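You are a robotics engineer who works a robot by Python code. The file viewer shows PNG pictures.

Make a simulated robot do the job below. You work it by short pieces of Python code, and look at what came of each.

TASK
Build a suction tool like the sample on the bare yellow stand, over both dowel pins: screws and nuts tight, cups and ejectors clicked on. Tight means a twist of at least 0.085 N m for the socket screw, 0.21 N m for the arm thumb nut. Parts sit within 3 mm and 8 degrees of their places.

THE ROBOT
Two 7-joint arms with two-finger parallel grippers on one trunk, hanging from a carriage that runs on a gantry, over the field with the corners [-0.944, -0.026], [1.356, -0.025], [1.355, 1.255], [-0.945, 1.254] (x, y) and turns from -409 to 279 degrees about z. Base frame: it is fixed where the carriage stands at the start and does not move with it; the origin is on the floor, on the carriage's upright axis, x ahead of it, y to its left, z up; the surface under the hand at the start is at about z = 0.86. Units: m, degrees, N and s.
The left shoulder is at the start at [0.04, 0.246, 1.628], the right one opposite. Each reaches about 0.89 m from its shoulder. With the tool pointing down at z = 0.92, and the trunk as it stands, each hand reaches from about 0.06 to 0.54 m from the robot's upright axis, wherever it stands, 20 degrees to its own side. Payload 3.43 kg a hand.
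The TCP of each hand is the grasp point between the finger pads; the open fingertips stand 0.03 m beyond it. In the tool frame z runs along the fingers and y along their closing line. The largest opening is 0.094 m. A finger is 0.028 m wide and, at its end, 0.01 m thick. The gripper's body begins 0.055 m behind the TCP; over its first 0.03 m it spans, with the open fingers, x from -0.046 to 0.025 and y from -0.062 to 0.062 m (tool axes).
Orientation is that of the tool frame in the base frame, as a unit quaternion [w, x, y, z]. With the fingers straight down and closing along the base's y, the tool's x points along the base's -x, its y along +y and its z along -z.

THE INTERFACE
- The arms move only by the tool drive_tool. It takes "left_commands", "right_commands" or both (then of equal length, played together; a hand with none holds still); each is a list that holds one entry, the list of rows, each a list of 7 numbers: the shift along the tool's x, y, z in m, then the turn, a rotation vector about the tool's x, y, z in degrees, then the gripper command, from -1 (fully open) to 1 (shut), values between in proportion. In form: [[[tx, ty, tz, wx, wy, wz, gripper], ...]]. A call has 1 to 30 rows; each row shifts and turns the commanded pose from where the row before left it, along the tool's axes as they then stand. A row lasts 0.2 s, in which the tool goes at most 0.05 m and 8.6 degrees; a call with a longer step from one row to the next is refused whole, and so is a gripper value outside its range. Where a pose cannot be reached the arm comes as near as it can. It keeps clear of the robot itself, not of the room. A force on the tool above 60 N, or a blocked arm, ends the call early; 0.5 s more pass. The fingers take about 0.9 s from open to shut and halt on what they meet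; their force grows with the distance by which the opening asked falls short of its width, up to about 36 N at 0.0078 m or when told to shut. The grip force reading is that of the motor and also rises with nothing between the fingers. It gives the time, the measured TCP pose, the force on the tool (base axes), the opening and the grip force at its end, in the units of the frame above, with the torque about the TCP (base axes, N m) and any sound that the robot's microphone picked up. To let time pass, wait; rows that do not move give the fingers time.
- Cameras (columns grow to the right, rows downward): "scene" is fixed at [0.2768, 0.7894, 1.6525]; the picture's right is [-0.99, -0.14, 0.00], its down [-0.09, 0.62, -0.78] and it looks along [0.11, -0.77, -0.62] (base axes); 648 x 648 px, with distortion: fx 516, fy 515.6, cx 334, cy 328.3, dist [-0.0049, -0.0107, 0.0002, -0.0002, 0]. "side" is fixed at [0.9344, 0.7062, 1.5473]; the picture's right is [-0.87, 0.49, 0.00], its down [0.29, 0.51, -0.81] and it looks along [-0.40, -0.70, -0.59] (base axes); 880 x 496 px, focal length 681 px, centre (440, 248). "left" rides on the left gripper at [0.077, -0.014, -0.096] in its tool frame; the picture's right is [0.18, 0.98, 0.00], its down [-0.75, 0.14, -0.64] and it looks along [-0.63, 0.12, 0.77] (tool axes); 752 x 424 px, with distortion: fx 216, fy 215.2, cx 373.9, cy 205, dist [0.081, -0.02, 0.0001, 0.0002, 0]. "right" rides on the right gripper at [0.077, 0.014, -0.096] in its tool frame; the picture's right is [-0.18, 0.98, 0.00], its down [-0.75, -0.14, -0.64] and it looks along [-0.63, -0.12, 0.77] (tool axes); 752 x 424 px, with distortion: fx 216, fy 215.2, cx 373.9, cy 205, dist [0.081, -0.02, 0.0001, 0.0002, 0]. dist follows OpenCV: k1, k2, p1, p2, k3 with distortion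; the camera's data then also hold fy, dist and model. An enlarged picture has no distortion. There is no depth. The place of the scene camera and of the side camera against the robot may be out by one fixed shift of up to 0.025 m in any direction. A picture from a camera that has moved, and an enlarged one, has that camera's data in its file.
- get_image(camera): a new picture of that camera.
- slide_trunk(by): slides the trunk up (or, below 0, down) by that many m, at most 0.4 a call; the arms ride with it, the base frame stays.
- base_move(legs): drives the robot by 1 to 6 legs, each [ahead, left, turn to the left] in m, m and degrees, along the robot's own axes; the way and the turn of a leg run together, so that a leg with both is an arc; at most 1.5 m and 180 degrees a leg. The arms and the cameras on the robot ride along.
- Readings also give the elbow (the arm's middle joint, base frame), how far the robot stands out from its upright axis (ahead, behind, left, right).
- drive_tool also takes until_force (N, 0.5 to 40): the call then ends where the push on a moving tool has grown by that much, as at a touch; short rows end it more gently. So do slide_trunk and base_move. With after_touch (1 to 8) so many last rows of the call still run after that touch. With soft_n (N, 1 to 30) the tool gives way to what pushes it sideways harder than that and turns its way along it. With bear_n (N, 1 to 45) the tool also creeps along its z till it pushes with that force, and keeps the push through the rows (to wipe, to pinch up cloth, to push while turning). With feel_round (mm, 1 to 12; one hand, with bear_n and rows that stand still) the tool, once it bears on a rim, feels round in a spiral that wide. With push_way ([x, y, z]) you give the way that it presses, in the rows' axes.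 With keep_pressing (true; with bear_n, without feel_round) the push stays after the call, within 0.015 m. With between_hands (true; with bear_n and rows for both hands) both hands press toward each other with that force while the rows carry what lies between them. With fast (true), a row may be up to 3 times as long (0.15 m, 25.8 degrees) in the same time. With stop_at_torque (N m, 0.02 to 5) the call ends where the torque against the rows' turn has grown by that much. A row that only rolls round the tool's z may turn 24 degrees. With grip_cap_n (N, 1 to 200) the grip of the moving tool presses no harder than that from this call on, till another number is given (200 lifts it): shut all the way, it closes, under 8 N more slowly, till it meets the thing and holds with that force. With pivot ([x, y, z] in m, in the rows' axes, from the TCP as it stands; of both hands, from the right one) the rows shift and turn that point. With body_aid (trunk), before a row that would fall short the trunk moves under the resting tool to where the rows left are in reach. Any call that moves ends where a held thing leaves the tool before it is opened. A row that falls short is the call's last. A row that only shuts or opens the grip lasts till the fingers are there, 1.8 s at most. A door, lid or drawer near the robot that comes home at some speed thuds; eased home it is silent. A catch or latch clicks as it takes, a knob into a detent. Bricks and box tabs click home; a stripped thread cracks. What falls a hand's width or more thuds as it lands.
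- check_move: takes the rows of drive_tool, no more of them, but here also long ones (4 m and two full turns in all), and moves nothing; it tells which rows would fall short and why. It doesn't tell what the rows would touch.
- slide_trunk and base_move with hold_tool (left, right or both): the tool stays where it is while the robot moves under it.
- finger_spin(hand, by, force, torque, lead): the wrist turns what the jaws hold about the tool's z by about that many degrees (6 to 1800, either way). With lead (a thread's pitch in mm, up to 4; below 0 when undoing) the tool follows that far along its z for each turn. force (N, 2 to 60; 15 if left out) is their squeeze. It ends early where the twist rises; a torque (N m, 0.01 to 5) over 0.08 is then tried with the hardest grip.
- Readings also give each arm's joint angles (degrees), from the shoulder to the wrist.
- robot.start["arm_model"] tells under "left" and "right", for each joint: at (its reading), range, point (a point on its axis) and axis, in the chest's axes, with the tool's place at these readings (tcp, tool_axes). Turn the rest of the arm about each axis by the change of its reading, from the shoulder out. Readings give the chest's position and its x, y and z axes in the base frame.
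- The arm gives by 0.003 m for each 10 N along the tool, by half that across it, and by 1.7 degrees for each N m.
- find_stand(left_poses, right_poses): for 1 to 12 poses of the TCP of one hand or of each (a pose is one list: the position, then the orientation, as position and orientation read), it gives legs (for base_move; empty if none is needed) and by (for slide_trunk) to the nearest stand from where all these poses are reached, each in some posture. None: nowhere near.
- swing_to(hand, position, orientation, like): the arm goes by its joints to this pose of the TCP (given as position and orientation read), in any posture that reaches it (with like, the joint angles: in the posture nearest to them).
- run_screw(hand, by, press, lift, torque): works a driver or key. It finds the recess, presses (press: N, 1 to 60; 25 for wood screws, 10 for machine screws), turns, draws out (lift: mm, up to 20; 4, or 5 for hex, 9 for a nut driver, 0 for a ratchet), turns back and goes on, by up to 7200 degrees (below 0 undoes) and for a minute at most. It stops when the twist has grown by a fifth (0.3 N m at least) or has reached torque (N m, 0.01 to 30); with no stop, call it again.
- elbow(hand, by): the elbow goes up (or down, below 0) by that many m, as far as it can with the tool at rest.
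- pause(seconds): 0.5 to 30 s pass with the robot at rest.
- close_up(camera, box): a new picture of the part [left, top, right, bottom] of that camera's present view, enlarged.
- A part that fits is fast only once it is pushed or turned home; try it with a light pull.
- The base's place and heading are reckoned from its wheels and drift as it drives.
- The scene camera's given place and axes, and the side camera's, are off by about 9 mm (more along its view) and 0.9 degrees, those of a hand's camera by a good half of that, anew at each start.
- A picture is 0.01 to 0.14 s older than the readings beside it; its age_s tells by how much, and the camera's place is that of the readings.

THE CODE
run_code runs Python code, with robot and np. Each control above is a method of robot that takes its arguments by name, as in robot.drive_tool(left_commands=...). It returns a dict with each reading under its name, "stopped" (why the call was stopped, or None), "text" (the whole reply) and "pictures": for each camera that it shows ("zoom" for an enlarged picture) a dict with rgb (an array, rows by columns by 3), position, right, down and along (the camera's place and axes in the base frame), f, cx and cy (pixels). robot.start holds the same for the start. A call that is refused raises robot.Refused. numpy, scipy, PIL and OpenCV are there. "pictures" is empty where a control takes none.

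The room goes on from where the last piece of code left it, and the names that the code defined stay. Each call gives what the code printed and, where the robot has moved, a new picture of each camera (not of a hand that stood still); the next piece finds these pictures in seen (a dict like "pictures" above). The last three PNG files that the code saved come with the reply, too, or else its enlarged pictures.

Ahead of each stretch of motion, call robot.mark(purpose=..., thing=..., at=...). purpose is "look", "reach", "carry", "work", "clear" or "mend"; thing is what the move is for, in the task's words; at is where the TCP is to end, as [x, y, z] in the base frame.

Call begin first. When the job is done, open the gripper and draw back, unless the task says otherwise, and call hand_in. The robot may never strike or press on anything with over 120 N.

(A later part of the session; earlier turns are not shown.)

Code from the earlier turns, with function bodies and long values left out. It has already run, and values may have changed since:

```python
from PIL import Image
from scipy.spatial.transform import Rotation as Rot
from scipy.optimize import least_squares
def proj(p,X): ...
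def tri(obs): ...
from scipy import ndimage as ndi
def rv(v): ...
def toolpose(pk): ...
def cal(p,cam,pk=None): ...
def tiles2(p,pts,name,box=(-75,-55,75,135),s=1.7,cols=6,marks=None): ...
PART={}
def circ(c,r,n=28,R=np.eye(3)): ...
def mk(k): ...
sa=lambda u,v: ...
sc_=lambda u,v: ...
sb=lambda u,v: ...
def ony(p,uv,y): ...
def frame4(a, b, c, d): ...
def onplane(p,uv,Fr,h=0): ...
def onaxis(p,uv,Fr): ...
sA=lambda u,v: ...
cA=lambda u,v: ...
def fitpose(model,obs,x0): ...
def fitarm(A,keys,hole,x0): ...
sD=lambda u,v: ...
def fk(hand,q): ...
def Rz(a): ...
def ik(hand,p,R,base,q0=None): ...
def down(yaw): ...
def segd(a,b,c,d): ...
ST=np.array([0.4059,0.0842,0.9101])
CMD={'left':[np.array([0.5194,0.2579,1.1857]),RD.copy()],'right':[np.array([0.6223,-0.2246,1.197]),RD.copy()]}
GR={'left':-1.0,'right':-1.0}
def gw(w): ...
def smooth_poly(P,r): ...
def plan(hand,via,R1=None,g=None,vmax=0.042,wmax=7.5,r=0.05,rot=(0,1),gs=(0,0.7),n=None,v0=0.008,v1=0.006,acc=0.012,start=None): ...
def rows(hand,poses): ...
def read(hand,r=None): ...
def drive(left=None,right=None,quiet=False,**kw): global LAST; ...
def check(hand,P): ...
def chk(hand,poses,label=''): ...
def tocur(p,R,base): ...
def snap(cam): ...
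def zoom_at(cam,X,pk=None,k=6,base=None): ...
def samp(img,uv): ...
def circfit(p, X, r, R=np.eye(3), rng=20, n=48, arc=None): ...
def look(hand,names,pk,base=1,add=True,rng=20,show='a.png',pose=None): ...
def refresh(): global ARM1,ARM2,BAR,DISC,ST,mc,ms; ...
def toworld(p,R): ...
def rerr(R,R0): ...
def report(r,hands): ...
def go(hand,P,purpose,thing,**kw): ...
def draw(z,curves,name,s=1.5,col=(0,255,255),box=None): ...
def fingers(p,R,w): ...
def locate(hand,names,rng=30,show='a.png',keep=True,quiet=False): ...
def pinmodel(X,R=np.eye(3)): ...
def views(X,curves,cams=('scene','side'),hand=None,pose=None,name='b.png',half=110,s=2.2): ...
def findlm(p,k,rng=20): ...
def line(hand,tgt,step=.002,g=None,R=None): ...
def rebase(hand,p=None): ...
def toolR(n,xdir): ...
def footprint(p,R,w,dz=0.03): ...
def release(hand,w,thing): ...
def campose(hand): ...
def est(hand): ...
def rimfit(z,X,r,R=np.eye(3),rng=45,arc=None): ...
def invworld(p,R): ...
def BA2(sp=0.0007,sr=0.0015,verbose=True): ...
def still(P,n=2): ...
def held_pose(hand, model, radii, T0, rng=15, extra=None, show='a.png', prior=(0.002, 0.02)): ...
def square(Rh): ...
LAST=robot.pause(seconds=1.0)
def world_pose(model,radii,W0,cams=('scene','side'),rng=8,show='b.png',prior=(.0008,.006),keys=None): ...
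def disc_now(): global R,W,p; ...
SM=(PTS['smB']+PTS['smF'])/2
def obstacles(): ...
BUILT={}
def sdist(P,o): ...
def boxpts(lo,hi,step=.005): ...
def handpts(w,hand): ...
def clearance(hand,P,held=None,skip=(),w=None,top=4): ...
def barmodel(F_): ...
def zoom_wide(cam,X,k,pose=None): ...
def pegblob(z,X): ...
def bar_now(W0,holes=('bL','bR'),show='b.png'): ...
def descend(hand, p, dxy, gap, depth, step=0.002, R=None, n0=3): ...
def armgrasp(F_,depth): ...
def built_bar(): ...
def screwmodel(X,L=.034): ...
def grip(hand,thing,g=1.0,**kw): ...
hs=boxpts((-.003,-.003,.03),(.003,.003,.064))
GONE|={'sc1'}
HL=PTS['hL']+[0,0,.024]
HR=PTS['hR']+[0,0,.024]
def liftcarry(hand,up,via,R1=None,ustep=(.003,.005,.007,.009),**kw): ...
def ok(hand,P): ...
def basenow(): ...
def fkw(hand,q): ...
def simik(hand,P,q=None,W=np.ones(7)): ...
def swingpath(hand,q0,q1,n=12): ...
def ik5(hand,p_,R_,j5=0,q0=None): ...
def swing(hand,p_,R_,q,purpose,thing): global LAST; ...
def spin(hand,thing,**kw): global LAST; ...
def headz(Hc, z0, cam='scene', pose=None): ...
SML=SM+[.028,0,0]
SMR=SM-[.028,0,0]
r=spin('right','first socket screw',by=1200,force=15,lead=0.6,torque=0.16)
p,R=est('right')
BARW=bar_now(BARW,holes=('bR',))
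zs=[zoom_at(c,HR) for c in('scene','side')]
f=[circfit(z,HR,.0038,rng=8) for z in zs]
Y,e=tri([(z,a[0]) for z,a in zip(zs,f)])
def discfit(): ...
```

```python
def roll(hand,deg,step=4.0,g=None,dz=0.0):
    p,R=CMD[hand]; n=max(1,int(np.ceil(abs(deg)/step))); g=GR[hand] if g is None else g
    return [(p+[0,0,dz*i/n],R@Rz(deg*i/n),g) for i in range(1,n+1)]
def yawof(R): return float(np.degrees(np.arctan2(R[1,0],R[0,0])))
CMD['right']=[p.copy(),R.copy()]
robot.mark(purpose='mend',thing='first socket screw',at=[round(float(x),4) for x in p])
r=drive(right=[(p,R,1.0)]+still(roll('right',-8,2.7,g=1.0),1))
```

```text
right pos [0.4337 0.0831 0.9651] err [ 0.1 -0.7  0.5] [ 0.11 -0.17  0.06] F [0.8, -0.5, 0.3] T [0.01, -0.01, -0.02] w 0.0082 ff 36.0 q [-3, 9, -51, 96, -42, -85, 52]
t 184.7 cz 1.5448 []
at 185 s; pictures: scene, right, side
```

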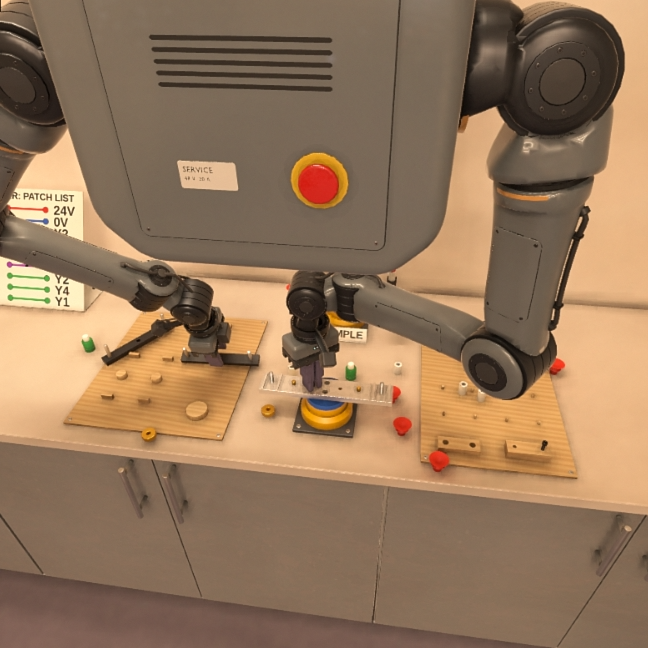

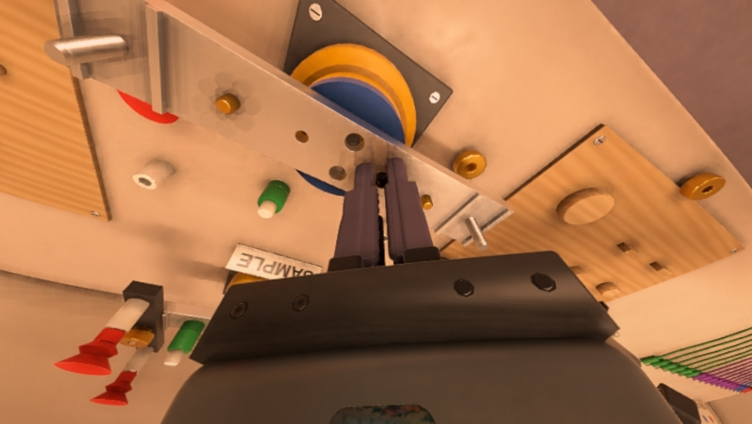

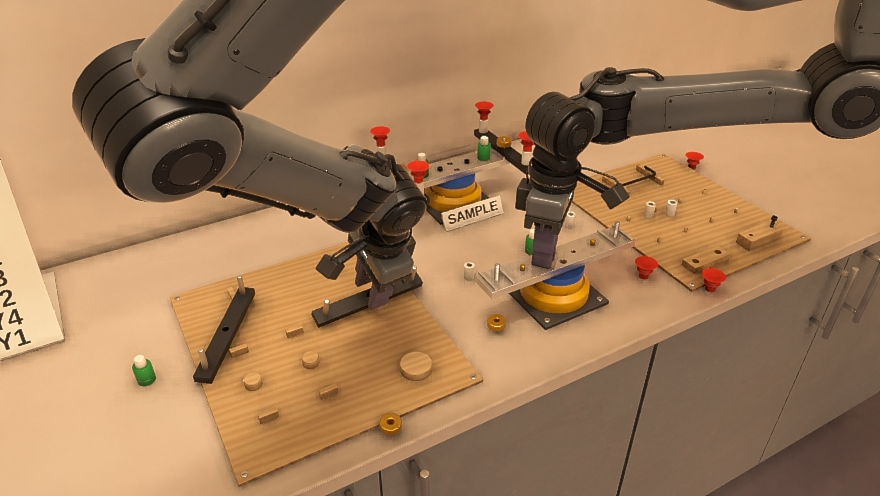

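```python
p0,R0=CMD['right']
robot.mark(purpose='mend',thing='first socket screw',at=[round(float(x),4) for x in p0])
r=drive(right=roll('right',-30,15,g=1.0))
release('right',.02,'first socket screw')
BUILT['screw1']=('c',HL+[0,0,.0065],.005,.0065)
p,R=est('right'); CMD['right']=[p,R]
g=PART['sc2']+[0,0,.03+.012]
for via in([[.36,.11,.995],[.15,.12,.995]],[[.36,.05,.995],[.12,.05,.995]]):
  for yw in(90,120):
    P=plan('right',[p+[0,0,.03]]+via+[g+[0,0,.035],g],down(yw),g=gw(.022),r=.06,rot=(.1,.8),v1=.004)
    Q=simik('right',P); print(yw,Q[-1].round(0),'j2 min',Q[:,1].min().round(0),'j5',Q[:,4].min().round(0),Q[:,4].max().round(0)); clearance('right',P,skip=['mybar','screw1','stand'],top=2); ok('right',P)
```

```text
right pos [0.4337 0.0832 0.9652] err [ 0.1 -0.6  0.6] [-0.16 -0.16  0.26] F [1.5, -0.4, 0.4] T [0.06, 0.0, -0.02] w 0.0082 ff 36.4 q [0, 9, -51, 95, -55, -84, 36]
t 185.7 cz 1.5448 []
right pos [0.4338 0.0833 0.9651] err [ 0.2 -0.5  0.5] [-0.16 -0.16  0.02] F [0.2, 0.4, 0.2] T [0.01, 0.01, -0.02] w 0.0202 ff 0.1 q [0, 9, -51, 95, -55, -84, 36]
t 186.4 cz 1.5448 []
90 [-31.   1.  39. 104. -64. -68.  28.] j2 min -7.0 j5 -83.0 -57.0
16 rows; clearance mm: [('stud-1', np.float64(5.4), 5), ('sc2', np.float64(13.4), 15)]
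16 every row is in reach
120 [-38.  17.  26. 104. -63. -57.  17.] j2 min 6.0 j5 -77.0 -57.0
15 rows; clearance mm: [('stud-1', np.float64(7.4), 4), ('sc2', np.float64(13.4), 14)]
15 every row is in reach
90 [-26.  -9.  48. 105. -56. -74.   8.] j2 min -17.0 j5 -66.0 -56.0
16 rows; clearance mm: [('stud-1', np.float64(7.1), 5), ('sc2', np.float64(13.4), 15)]
16 every row is in reach
120 [-29.  -4.  44. 105. -61. -71. -11.] j2 min -14.0 j5 -79.0 -58.0
15 rows; clearance mm: [('stud-1', np.float64(6.9), 4), ('sc2', np.float64(13.4), 14)]
15 every row is in reach
at 186 s; pictures: scene, right, side
```

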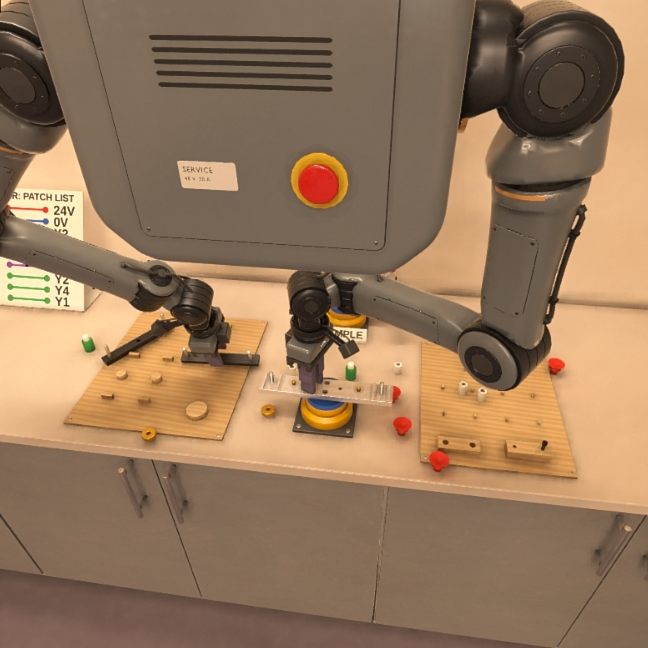

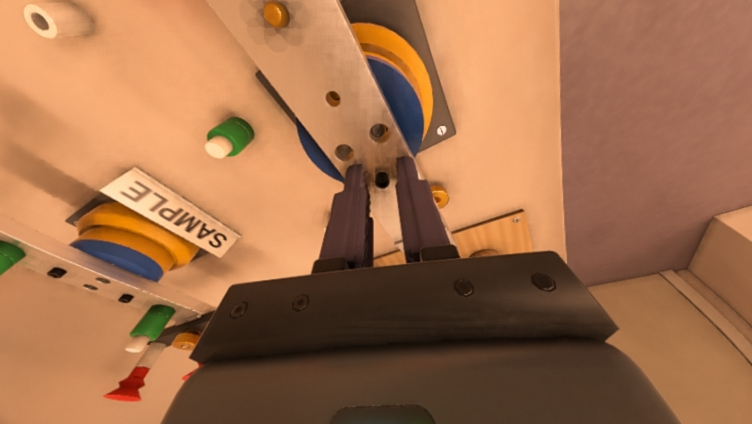

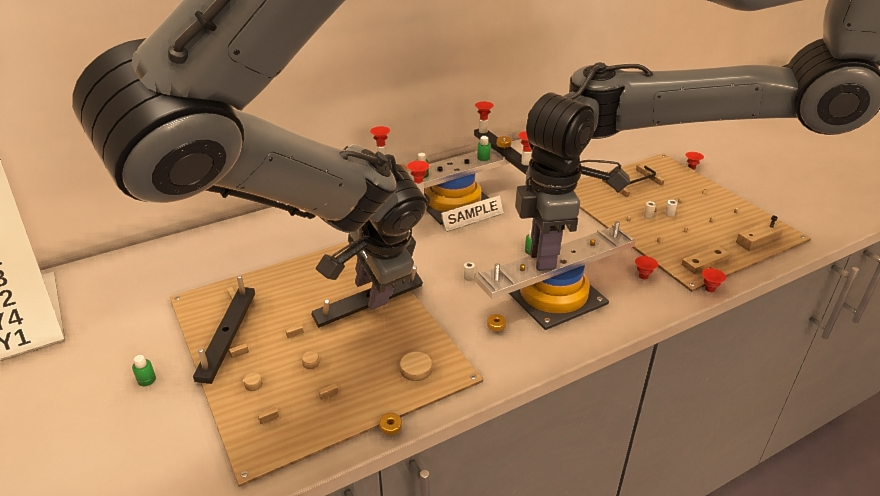

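```python
P=plan('right',[p+[0,0,.033],[.35,.035,1.0],[.12,.04,.995],g+[0,0,.035],g],down(90),g=gw(.022),r=.07,rot=(.1,.8),v1=.004)
Q=simik('right',P); print(Q[-1].round(0),Q[:,1].min(),Q[:,4].min())
if clearance('right',P,skip=['mybar','screw1','stand'],top=2)>.008:
    r=go('right',P,'reach','second socket screw')
    p,R=locate('right',['RB_fr','w1','w2'],rng=40,show=None)
    err=p-CMD['right'][0]; rebase('right',CMD['right'][0]+err*.8)
    E=Rot.from_matrix(R@CMD['right'][1].T).as_rotvec(); CMD['right'][1]=rv(E*.7)@CMD['right'][1]
    g=PART['sc2']+[0,0,.03-.006]
    r=go('right',still(plan('right',[g+[0,0,.008],g],down(90),g=gw(.019),r=.005,vmax=.006,v0=.004,v1=.002,rot=(0,.6)),1),'reach','second socket screw')
    p,R=locate('right',['RB_fr','w1','w2'],rng=40)
    z=zoom_at('right',PART['sc2']-[0,0,.005],(p,R)); draw(z,screwmodel(PART['sc2'])+fingers(p,R,LAST['right_grip_width']),'c.png')
    print('head top in tool',(R.T@(PART['sc2']-p)*1000).round(2))
```

```text
[-26. -10.  48. 105. -55. -74.   7.] -17.50415873379975 -64.5312945153673
16 rows; clearance mm: [('sc2', np.float64(13.4), 15), ('peg1', np.float64(15.5), 0)]
right pos [-0.0047  0.1443  0.9492] err [-1.1  1.   2.3] [ 0.32  0.16 -0.08] F [-0.3, -0.2, 0.0] T [-0.02, -0.01, 0.01] w 0.0215 ff 0.1 q [-28, -5, 45, 105, -62, -72, 18]
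t 190.5 cz 1.5441 []
R35 used {'RB_fr': 0.1, 'w1': 0.4, 'w2': 0.7} 
  true [-0.0041  0.1451  0.949 ] vs read [ 0.6  0.8 -0.2] vs cmd [-0.52  1.77  2.08] [ 0.34  0.19 -0.25]
right pos [-0.0034  0.1448  0.9288] err [ 0.2  1.5 -0.1] [-0.08 -0.08  0.08] F [-0.1, -0.2, -0.6] T [0.05, 0.01, 0.04] w 0.0195 ff 0.1 q [-31, -2, 40, 102, -53, -68, 15]
t 191.7 cz 1.5441 []
R36 used {'RB_fr': 0.3, 'w1': 0.5, 'w2': 0.9} 
  true [-0.0041  0.1451  0.9287] vs read [-0.7  0.3 -0.1] vs cmd [-0.53  1.73 -0.19] [-0.07  0.13 -0.15]
head top in tool [-1.7   0.59 23.81]
at 192 s; pictures: scene, right, side, a.png, c.png
```

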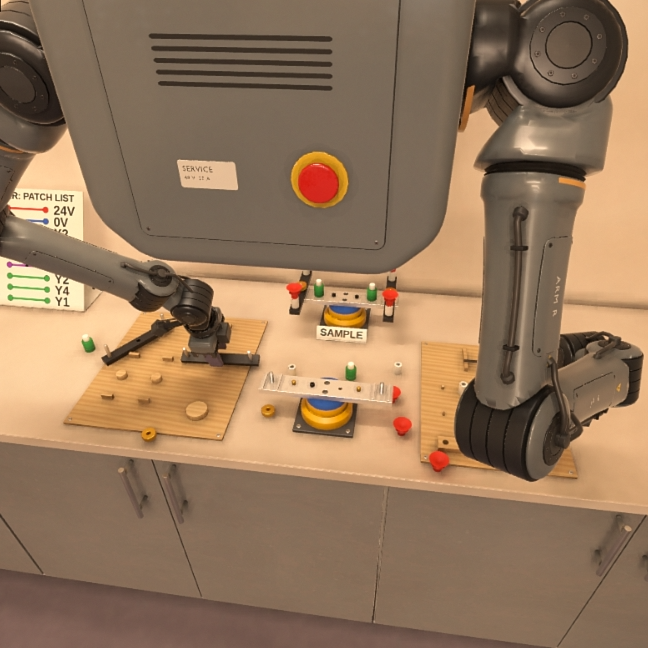

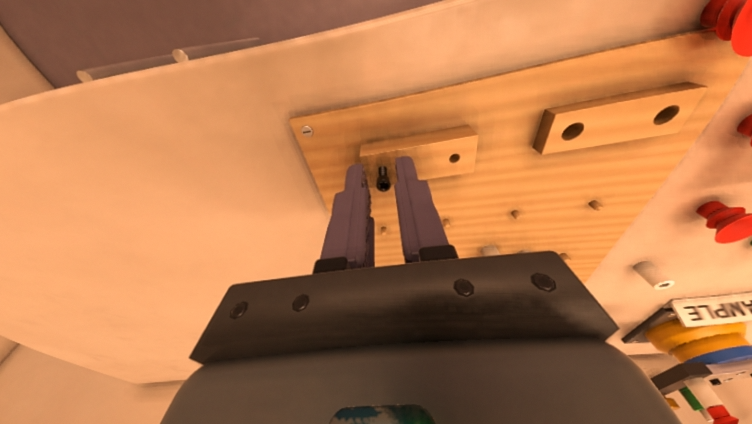

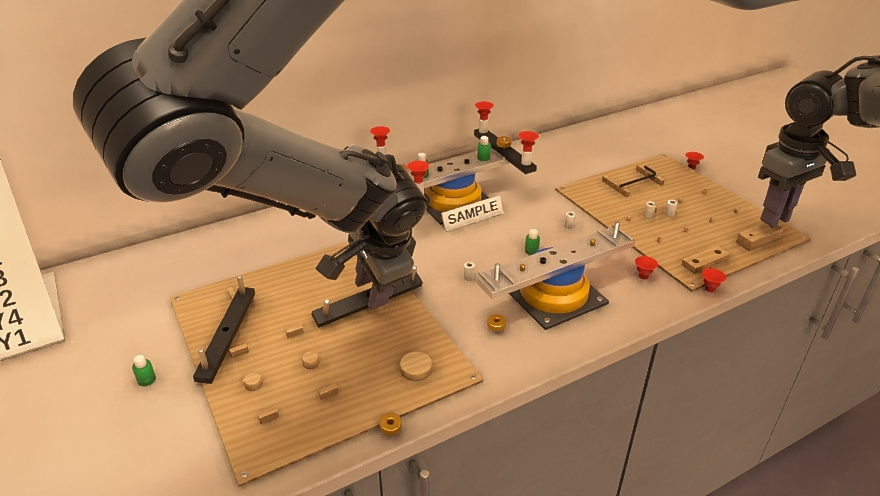

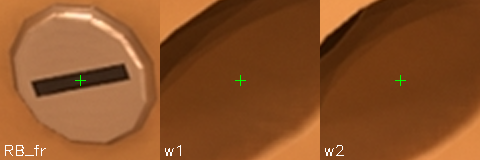

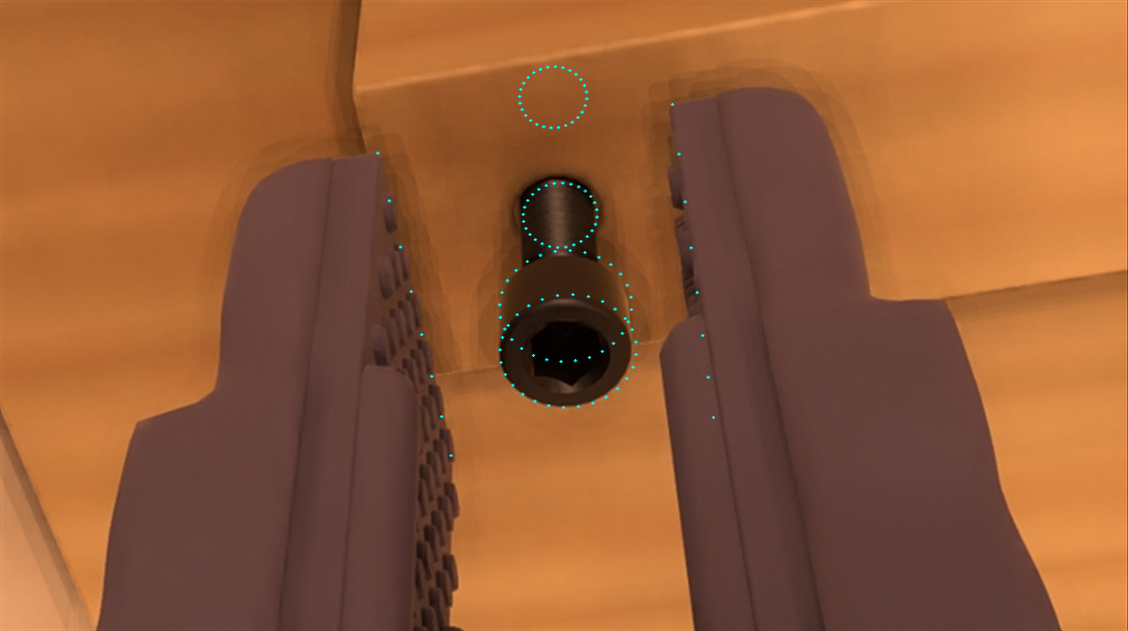

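```python
rebase('right',p); Rc=CMD['right'][1]; tgt=p+[.0004,-.0016,.0003]
r=go('right',[(tgt,Rc,gw(.019)),(tgt,Rc,gw(.017)),(tgt,Rc,1.0)],'reach','second socket screw')
p,R=locate('right',['RB_fr','w1','w2'],rng=40,show=None)
X=PART['sc2']+[-.0002,-.0002,0]
z=zoom_at('right',X-[0,0,.005],(p,R)); draw(z,screwmodel(X)+fingers(p,R,LAST['right_grip_width']),'c.png')
print('head top in tool',(R.T@(X-p)*1000).round(2))
```

```text
right pos [-0.0042  0.1431  0.9278] err [-0.5 -0.4 -1.2] [-0.08 -0.08  0.08] F [-0.4, -0.8, 0.0] T [-0.01, 0.04, 0.01] w 0.0083 ff 35.9 q [-30, -2, 39, 102, -53, -68, 16]
t 192.9 cz 1.5441 []
R37 used {'RB_fr': 0.2, 'w1': 0.7, 'w2': 2.2} 
  true [-0.0031  0.1427  0.9285] vs read [ 1.1 -0.4  0.7] vs cmd [ 0.64 -0.75 -0.59] [-0.08  0.06 -0.14]
head top in tool [ 0.45 -0.68 23.52]
at 193 s; pictures: scene, right, side, c.png
```

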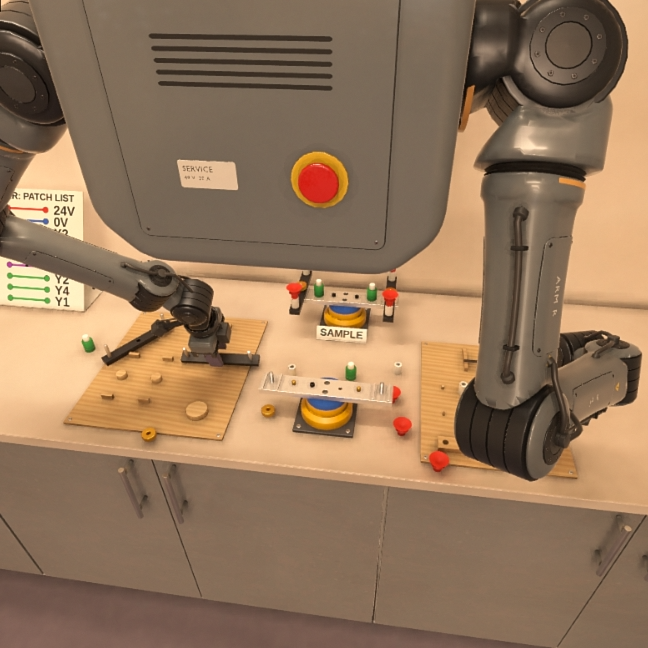

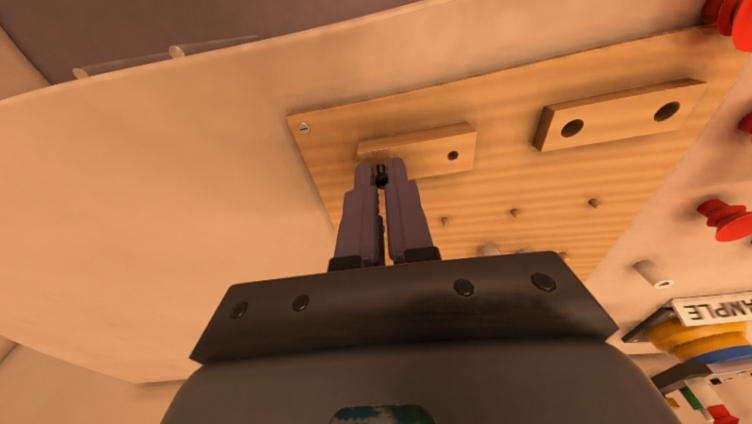

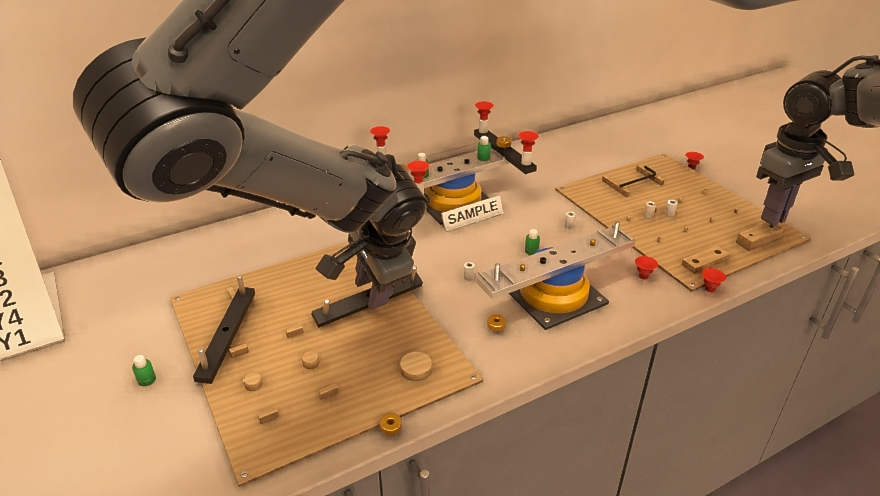

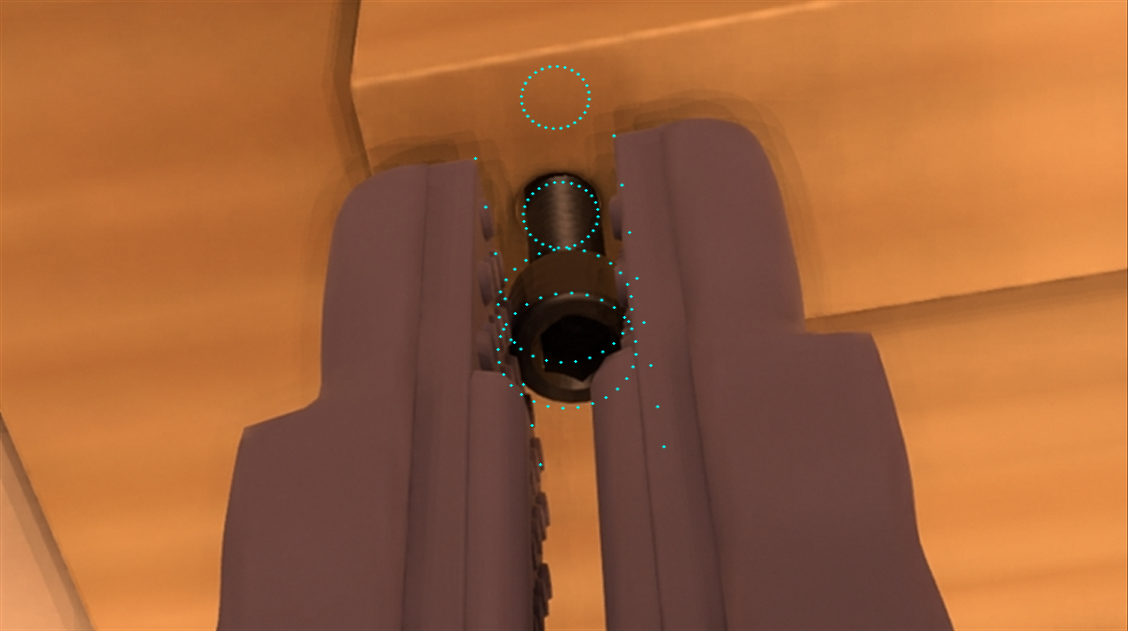

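```python
TS=np.array([.0006,0,.0235]); GONE|={'sc2'}
rebase('right',(p+CMD['right'][0])/2); p=CMD['right'][0]
BARW=bar_now(BARW,holes=('bR',),show=None); built_bar()
HRb=BARW[0]+BARW[1]@[-.028,0,0]; aim=(HR+HRb)/2; aim[2]=BARW[0][2]; print('bar hole vs thread',(HRb-HR)*1000)
best=None
for yw in(90,60):
    Rt=down(yw); tgt=aim+[0,0,.009+.040]-Rt@TS
    P=liftcarry('right',.024,[p+[0,0,.045],[.10,.03,.985],[.33,.03,1.018],tgt+[0,0,.015],tgt],Rt,r=.06,v1=.003,acc=.01,rot=(.2,.8))
    Q=simik('right',P); print(yw,Q[-1].round(0),Q[:,1].min().round(0),Q[:,4].min().round(0)); c=clearance('right',P,hs,skip=['RB','table'],w=.009); ok('right',P)
Image.new('RGB',(8,8)).save('a.png')
```

```text
res [ 0.1 -0.3 -0.3 -0.3  0.1 -0.2  0.1  0.1  0.1  0.1  0.   0.3] 
bar vs stand [ 0.46  0.49 23.65] [-0.    0.03 -0.4 ]
bar hole vs thread [ 0.46986262  0.67674979 -0.33788831]
90 [-15.   8. -34. 109. -48. -93.  82.] -11.0 -74.0
19 rows; clearance mm: [('mybar', np.float64(8.5), 18), ('stand', np.float64(20.1), 18), ('peg-1', np.float64(23.2), 16), ('sl4', np.float64(38.3), 9)]
19 every row is in reach
60 [-15.  10. -38. 110. -34. -93. 103.] -11.0 -74.0
19 rows; clearance mm: [('mybar', np.float64(8.5), 18), ('stand', np.float64(20.1), 18), ('peg-1', np.float64(23.4), 16), ('stud-1', np.float64(36.5), 14)]
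19 every row is in reach
at 193 s; pictures: scene, side, a.png
```

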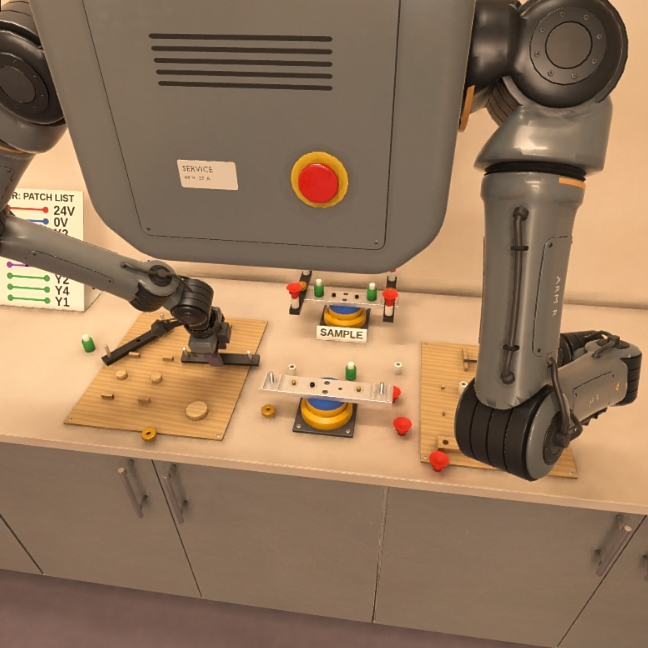

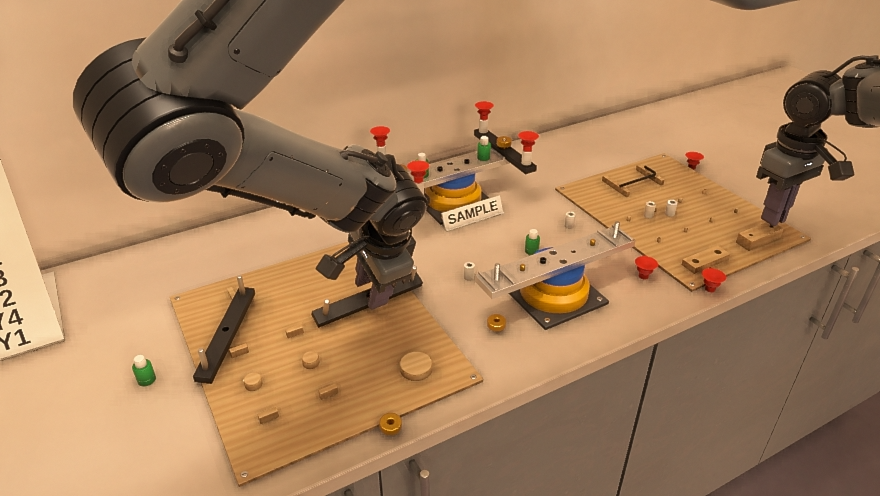

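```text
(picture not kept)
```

```python
Rt=down(90); tgt=aim+[0,0,.009+.040]-Rt@TS
P=liftcarry('right',.024,[p+[0,0,.045],[.10,.03,.985],[.33,.03,1.018],tgt+[0,0,.015],tgt],Rt,r=.06,v1=.003,acc=.01,rot=(.2,.8))
r=go('right',still(P,1),'carry','second socket screw')
p,R=locate('right',['st_fl','st_fr','RB_fl','w1','w2'])
X=p+R@TS; print('head vs aim',((X-aim)*1000).round(2))
def screwmodel2(X,R): 
    a=R[:,2]; return [circ(X,.005),circ(X+a*.006,.005),circ(X+a*.0385,.003),circ(X+a*.0397,.0018,14)]
views(X-[0,0,.03],screwmodel2(X,R)+[circ(HRb,.0039)],hand='right',pose=(p,R),half=90,s=3.2)
```

```text
right pos [0.3774 0.0811 1.0045] err [-1.  -2.2 -1. ] [-0.16 -0.   -0.25] F [0.1, -0.2, -0.2] T [0.0, 0.03, 0.01] w 0.0083 ff 36.2 q [-15, 8, -35, 109, -44, -93, 80]
t 197.3 cz 1.5436 []
R38 used {'st_fl': 0.1, 'st_fr': 0.4, 'RB_fl': 0.8, 'w1': 0.4, 'w2': 0.1} 
  true [0.3786 0.0811 1.0047] vs read [ 1.3 -0.1  0.2] vs cmd [ 0.25 -2.3  -0.84] [-0.15 -0.01 -0.17]
head vs aim [ 0.26 -2.36 48.16]
at 197 s; pictures: scene, right, side, a.png, b.png
```

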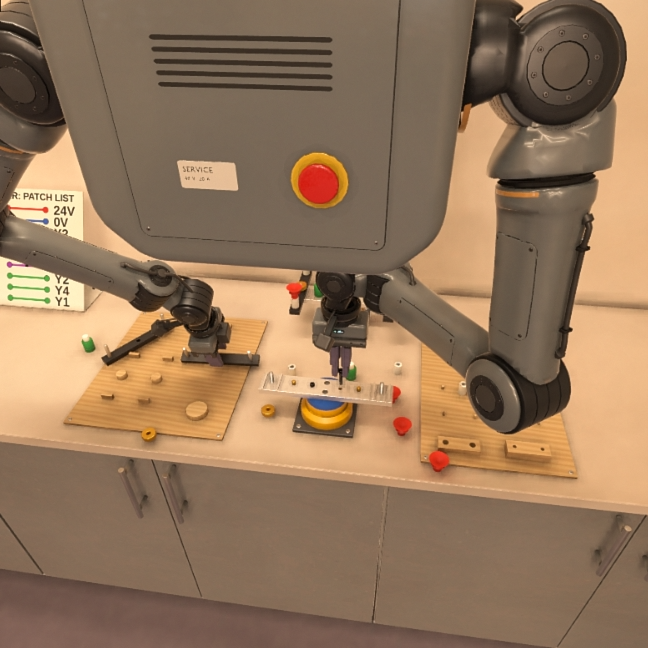

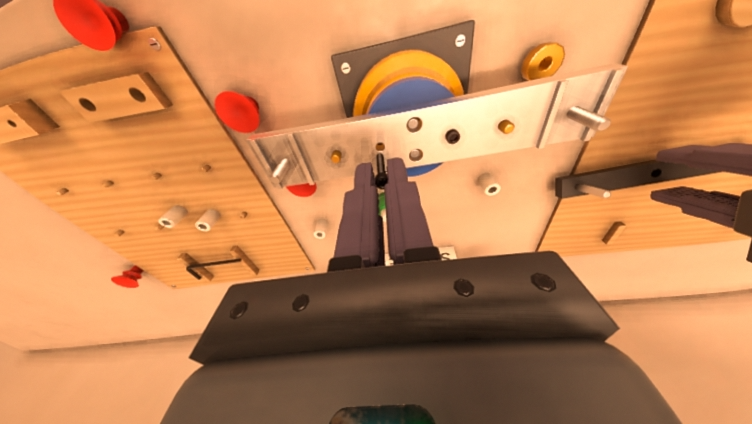

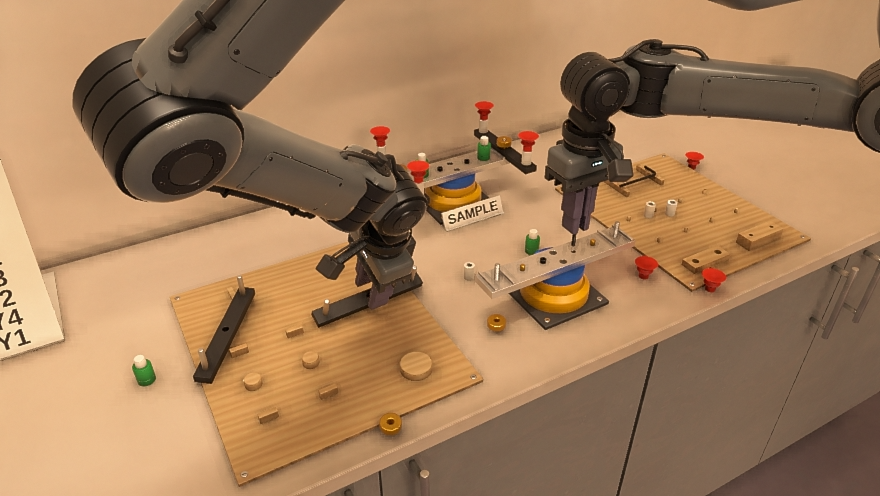

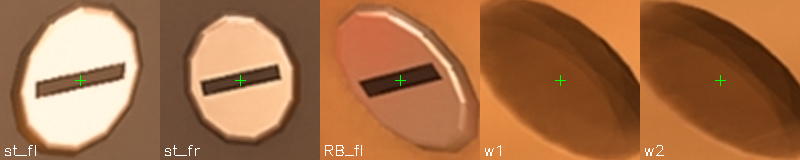

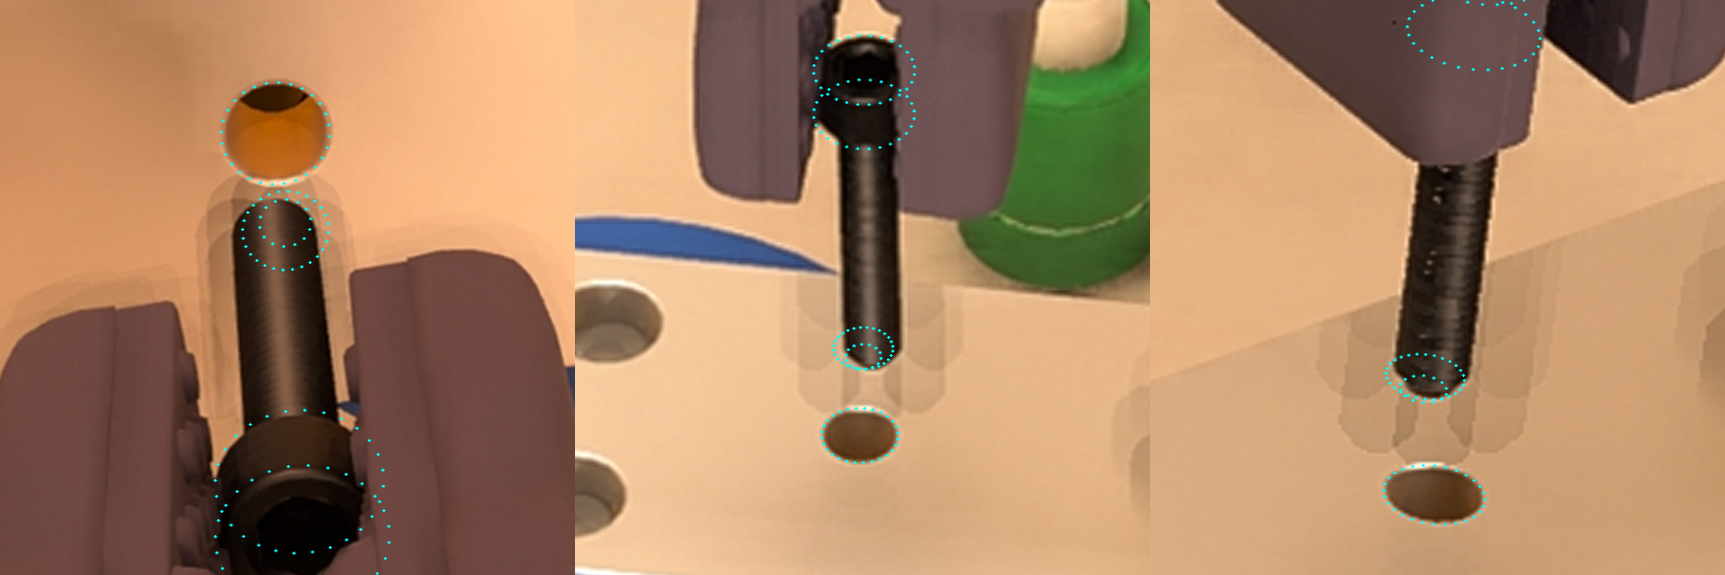

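```python
Rn=rv(np.radians([.12,-.1,0]))@CMD['right'][1]
r=go('right',descend('right',p,np.array([.0003,.0022]),.0085,.0303+.0025,step=.0022,R=Rn,n0=3),'carry','second socket screw',until_force=4.5)
p,R=locate('right',['st_fl','st_fr','RB_fl','w1','w2'],show=None)
X=p+R@TS; print('head vs thread',((X-HR)*1000).round(2))
views(X-[0,0,.006],screwmodel2(X,R)[:2]+[circ(HRb,.0039)],hand='right',pose=(p,R),half=90,s=3.2)
```

```text
STOPPED: stopped in row 12 (right hand): the force on the tool changed by as much as was asked; the commanded pose now lies on the row's line, as far along as the tool got
right pos [0.3804 0.0846 0.9856] err [ 1.4  1.3 22.2] [-0.2   0.18 -0.08] F [-0.4, 0.0, 0.7] T [-0.03, -0.02, 0.0] w 0.0083 ff 36.1 q [-12, 11, -39, 106, -42, -89, 83]
t 200.1 cz 1.5436 ["stopped in row 12 (right hand): the force on the tool changed by as much as was asked; the commanded pose now lies on the row's line, as far along as the tool got"]
R39 used {'st_fl': 0.1, 'st_fr': 0.1, 'RB_fl': 1.1, 'w1': 0.8, 'w2': 0.3} 
  true [0.38   0.0852 0.9845] vs read [-0.4  0.7 -1.1] vs cmd [ 1.04  1.93 21.16] [-0.21  0.11 -0.13]
head vs thread [ 1.82  2.13 27.66]
at 200 s; pictures: scene, right, side, b.png
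```

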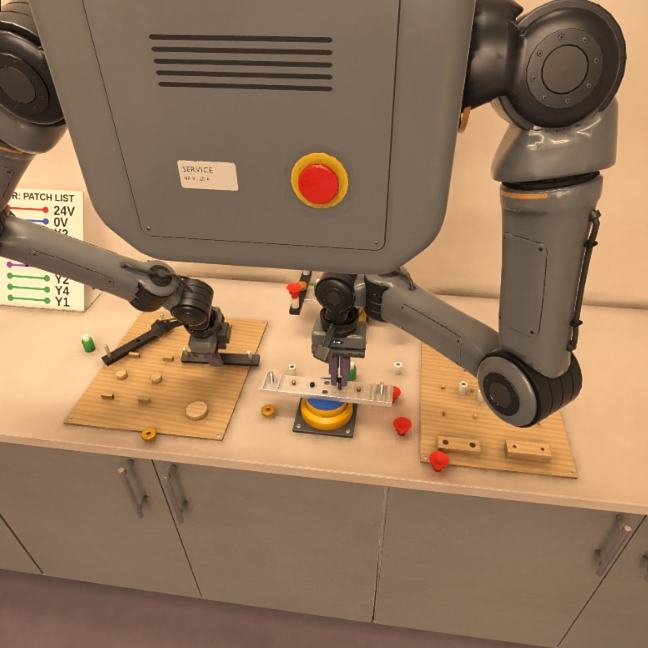

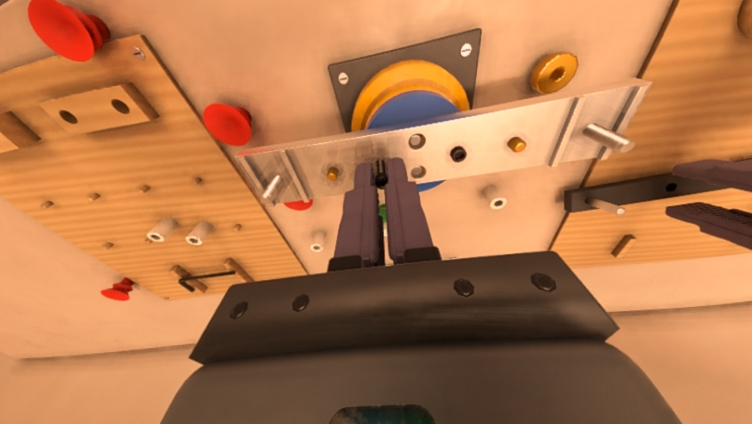

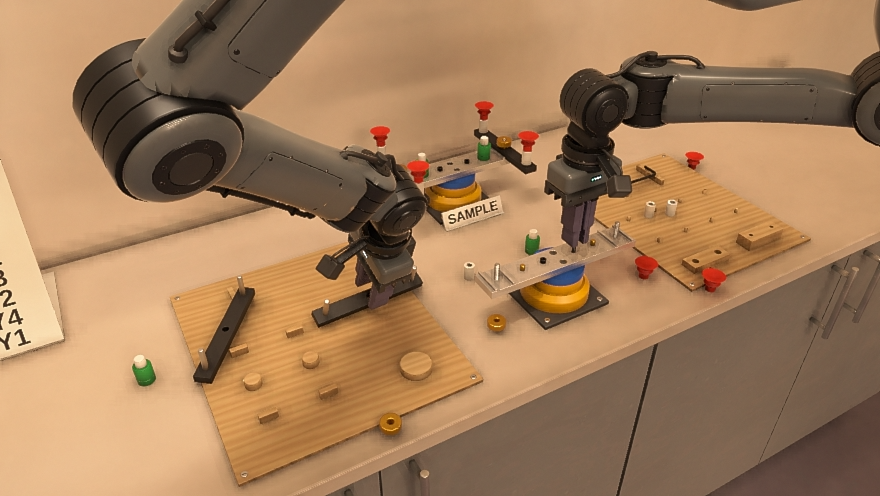

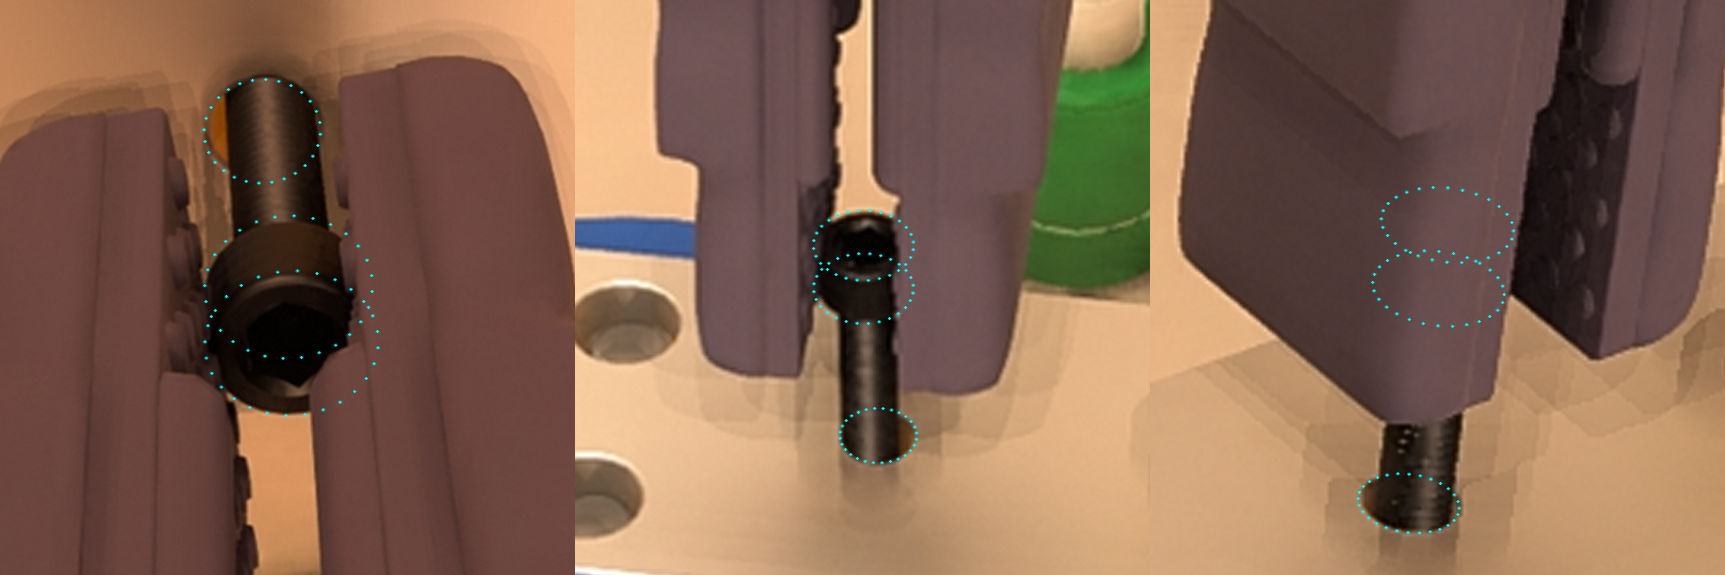

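```python
rebase('right',p); Rc=CMD['right'][1]; d=np.array([-.0012,-.0015,0])
P=[(p+d*.5+[0,0,.0002],Rc,1.0),(p+d,Rc,1.0)]+[(p+d-[0,0,.0021*i],Rc,1.0) for i in range(1,11)]
r=go('right',P,'carry','second socket screw',until_force=4.5)
p,R=locate('right',['st_fl','st_fr','RB_fl','w1','w2'],show=None)
X=p+R@TS; print('head vs thread',((X-HR)*1000).round(2))
views(X-[0,0,.006],screwmodel2(X,R)[:2]+[circ(HRb,.0039)],hand='right',pose=(p,R),half=90,s=3.2)
```

```text
STOPPED: stopped in row 12 (right hand): the force on the tool changed by as much as was asked; the commanded pose now lies on the row's line, as far along as the tool got
right pos [0.3779 0.0828 0.9668] err [-0.9 -0.9  3.3] [-0.2   0.18 -0.08] F [-0.4, 0.4, 0.3] T [0.01, -0.03, 0.01] w 0.0083 ff 36.2 q [-10, 13, -42, 103, -40, -85, 84]
t 203.0 cz 1.5436 ["stopped in row 12 (right hand): the force on the tool changed by as much as was asked; the commanded pose now lies on the row's line, as far along as the tool got"]
R40 used {'st_fl': 0.2, 'st_fr': 0.2, 'RB_fl': 1.4, 'w1': 0.9, 'w2': 0.3} 
  true [0.3783 0.0839 0.9666] vs read [ 0.4  1.  -0.2] vs cmd [-0.5   0.14  3.04] [-0.21  0.09 -0.15]
head vs thread [0.13 0.78 9.71]
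at 203 s; pictures: scene, right, side, b.png
```

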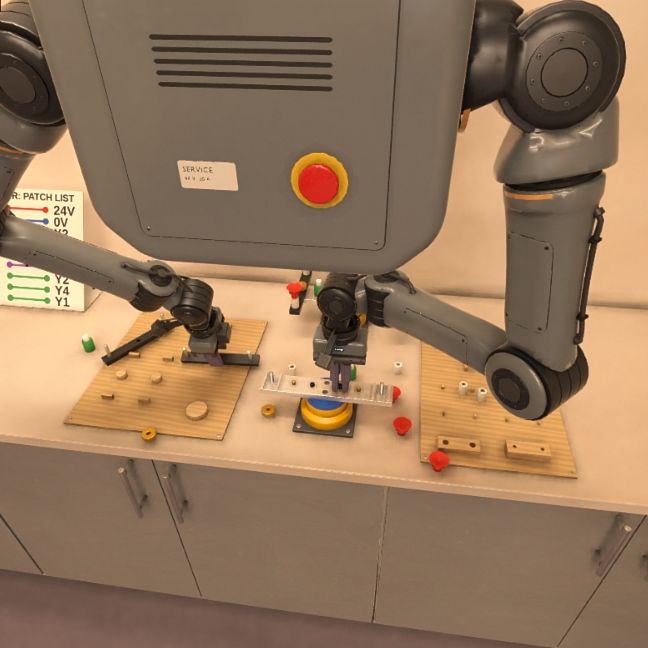

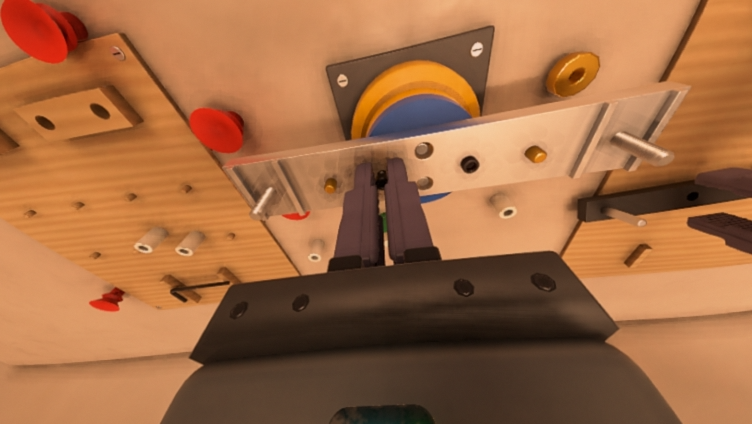

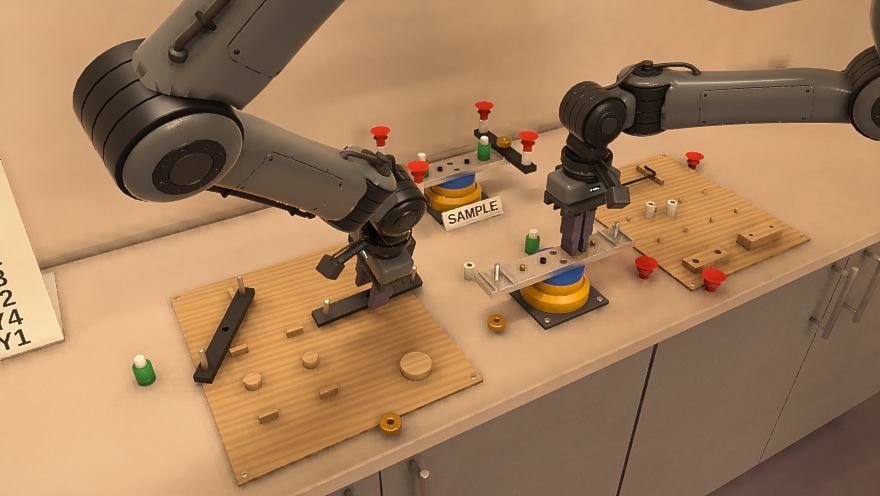

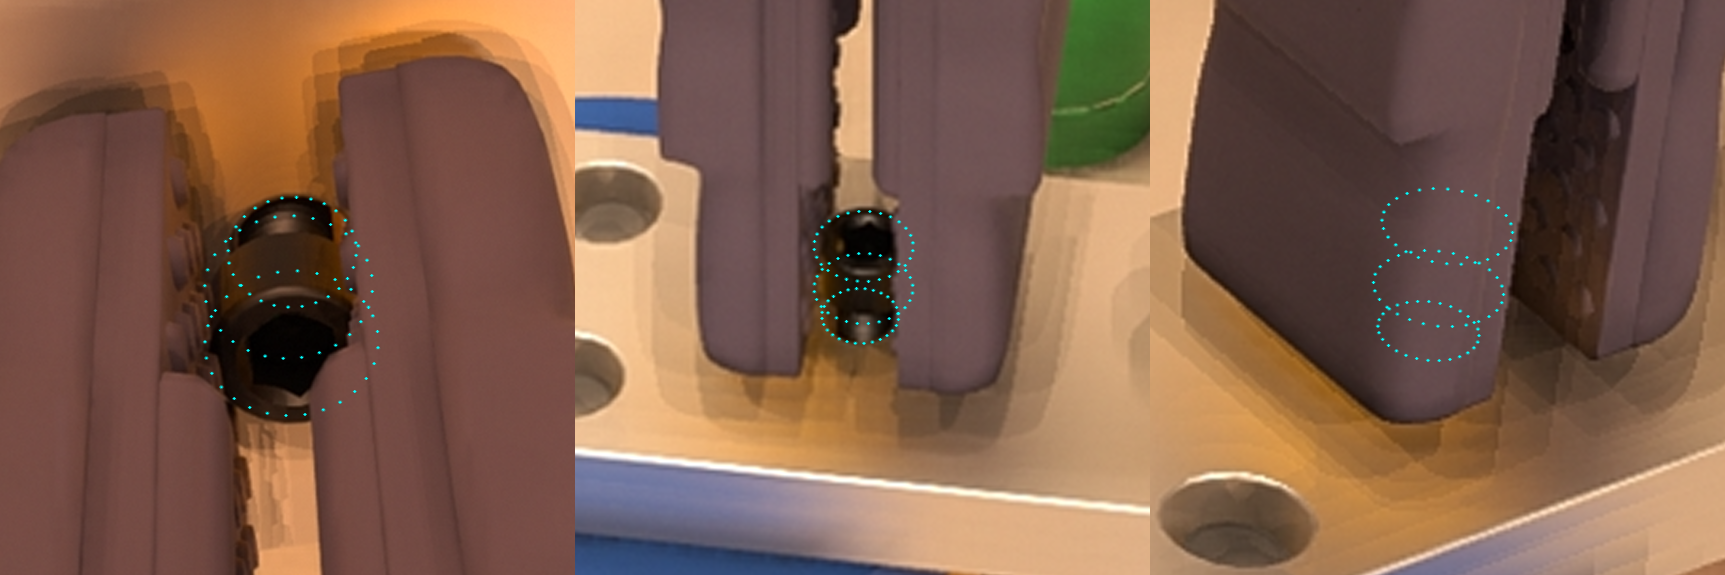

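```python
r=spin('right','second socket screw',by=1200,force=15,lead=0.6)
p,R=est('right'); print('tcp vs hole',((p-HR)*1000).round(2),'head',headz(HR,.007),headz(HR,.007,'side'))
views(HR+[0,0,.005],screwmodel(HR+[0,0,.006])[:2],hand='right',pose=(p,R),half=70,s=4.1)
```

```text
right pos [0.3781 0.0841 0.9655] err [0. 0. 0.] [0.29 0.51 0.  ] F [-0.4, -0.5, 0.0] T [-0.03, 0.01, 0.02] w 0.0155 ff 0.1 q [-12, 14, -44, 104, -24, -86, 61]
t 273.5 cz 1.5432 ['fingers rolled: 1071.0', 'strokes: 7']
yaw 98.6 {'left_mean force': [-0.06, 0.1, 0.01], 'right_mean force': [-0.25, 0.21, 0.11], 'fingers rolled': 1071.0, 'strokes': 7}
tcp vs hole [3.100e-01 2.000e-02 3.206e+01] head 6.85 7.05
at 274 s; pictures: scene, right, side, b.png
```

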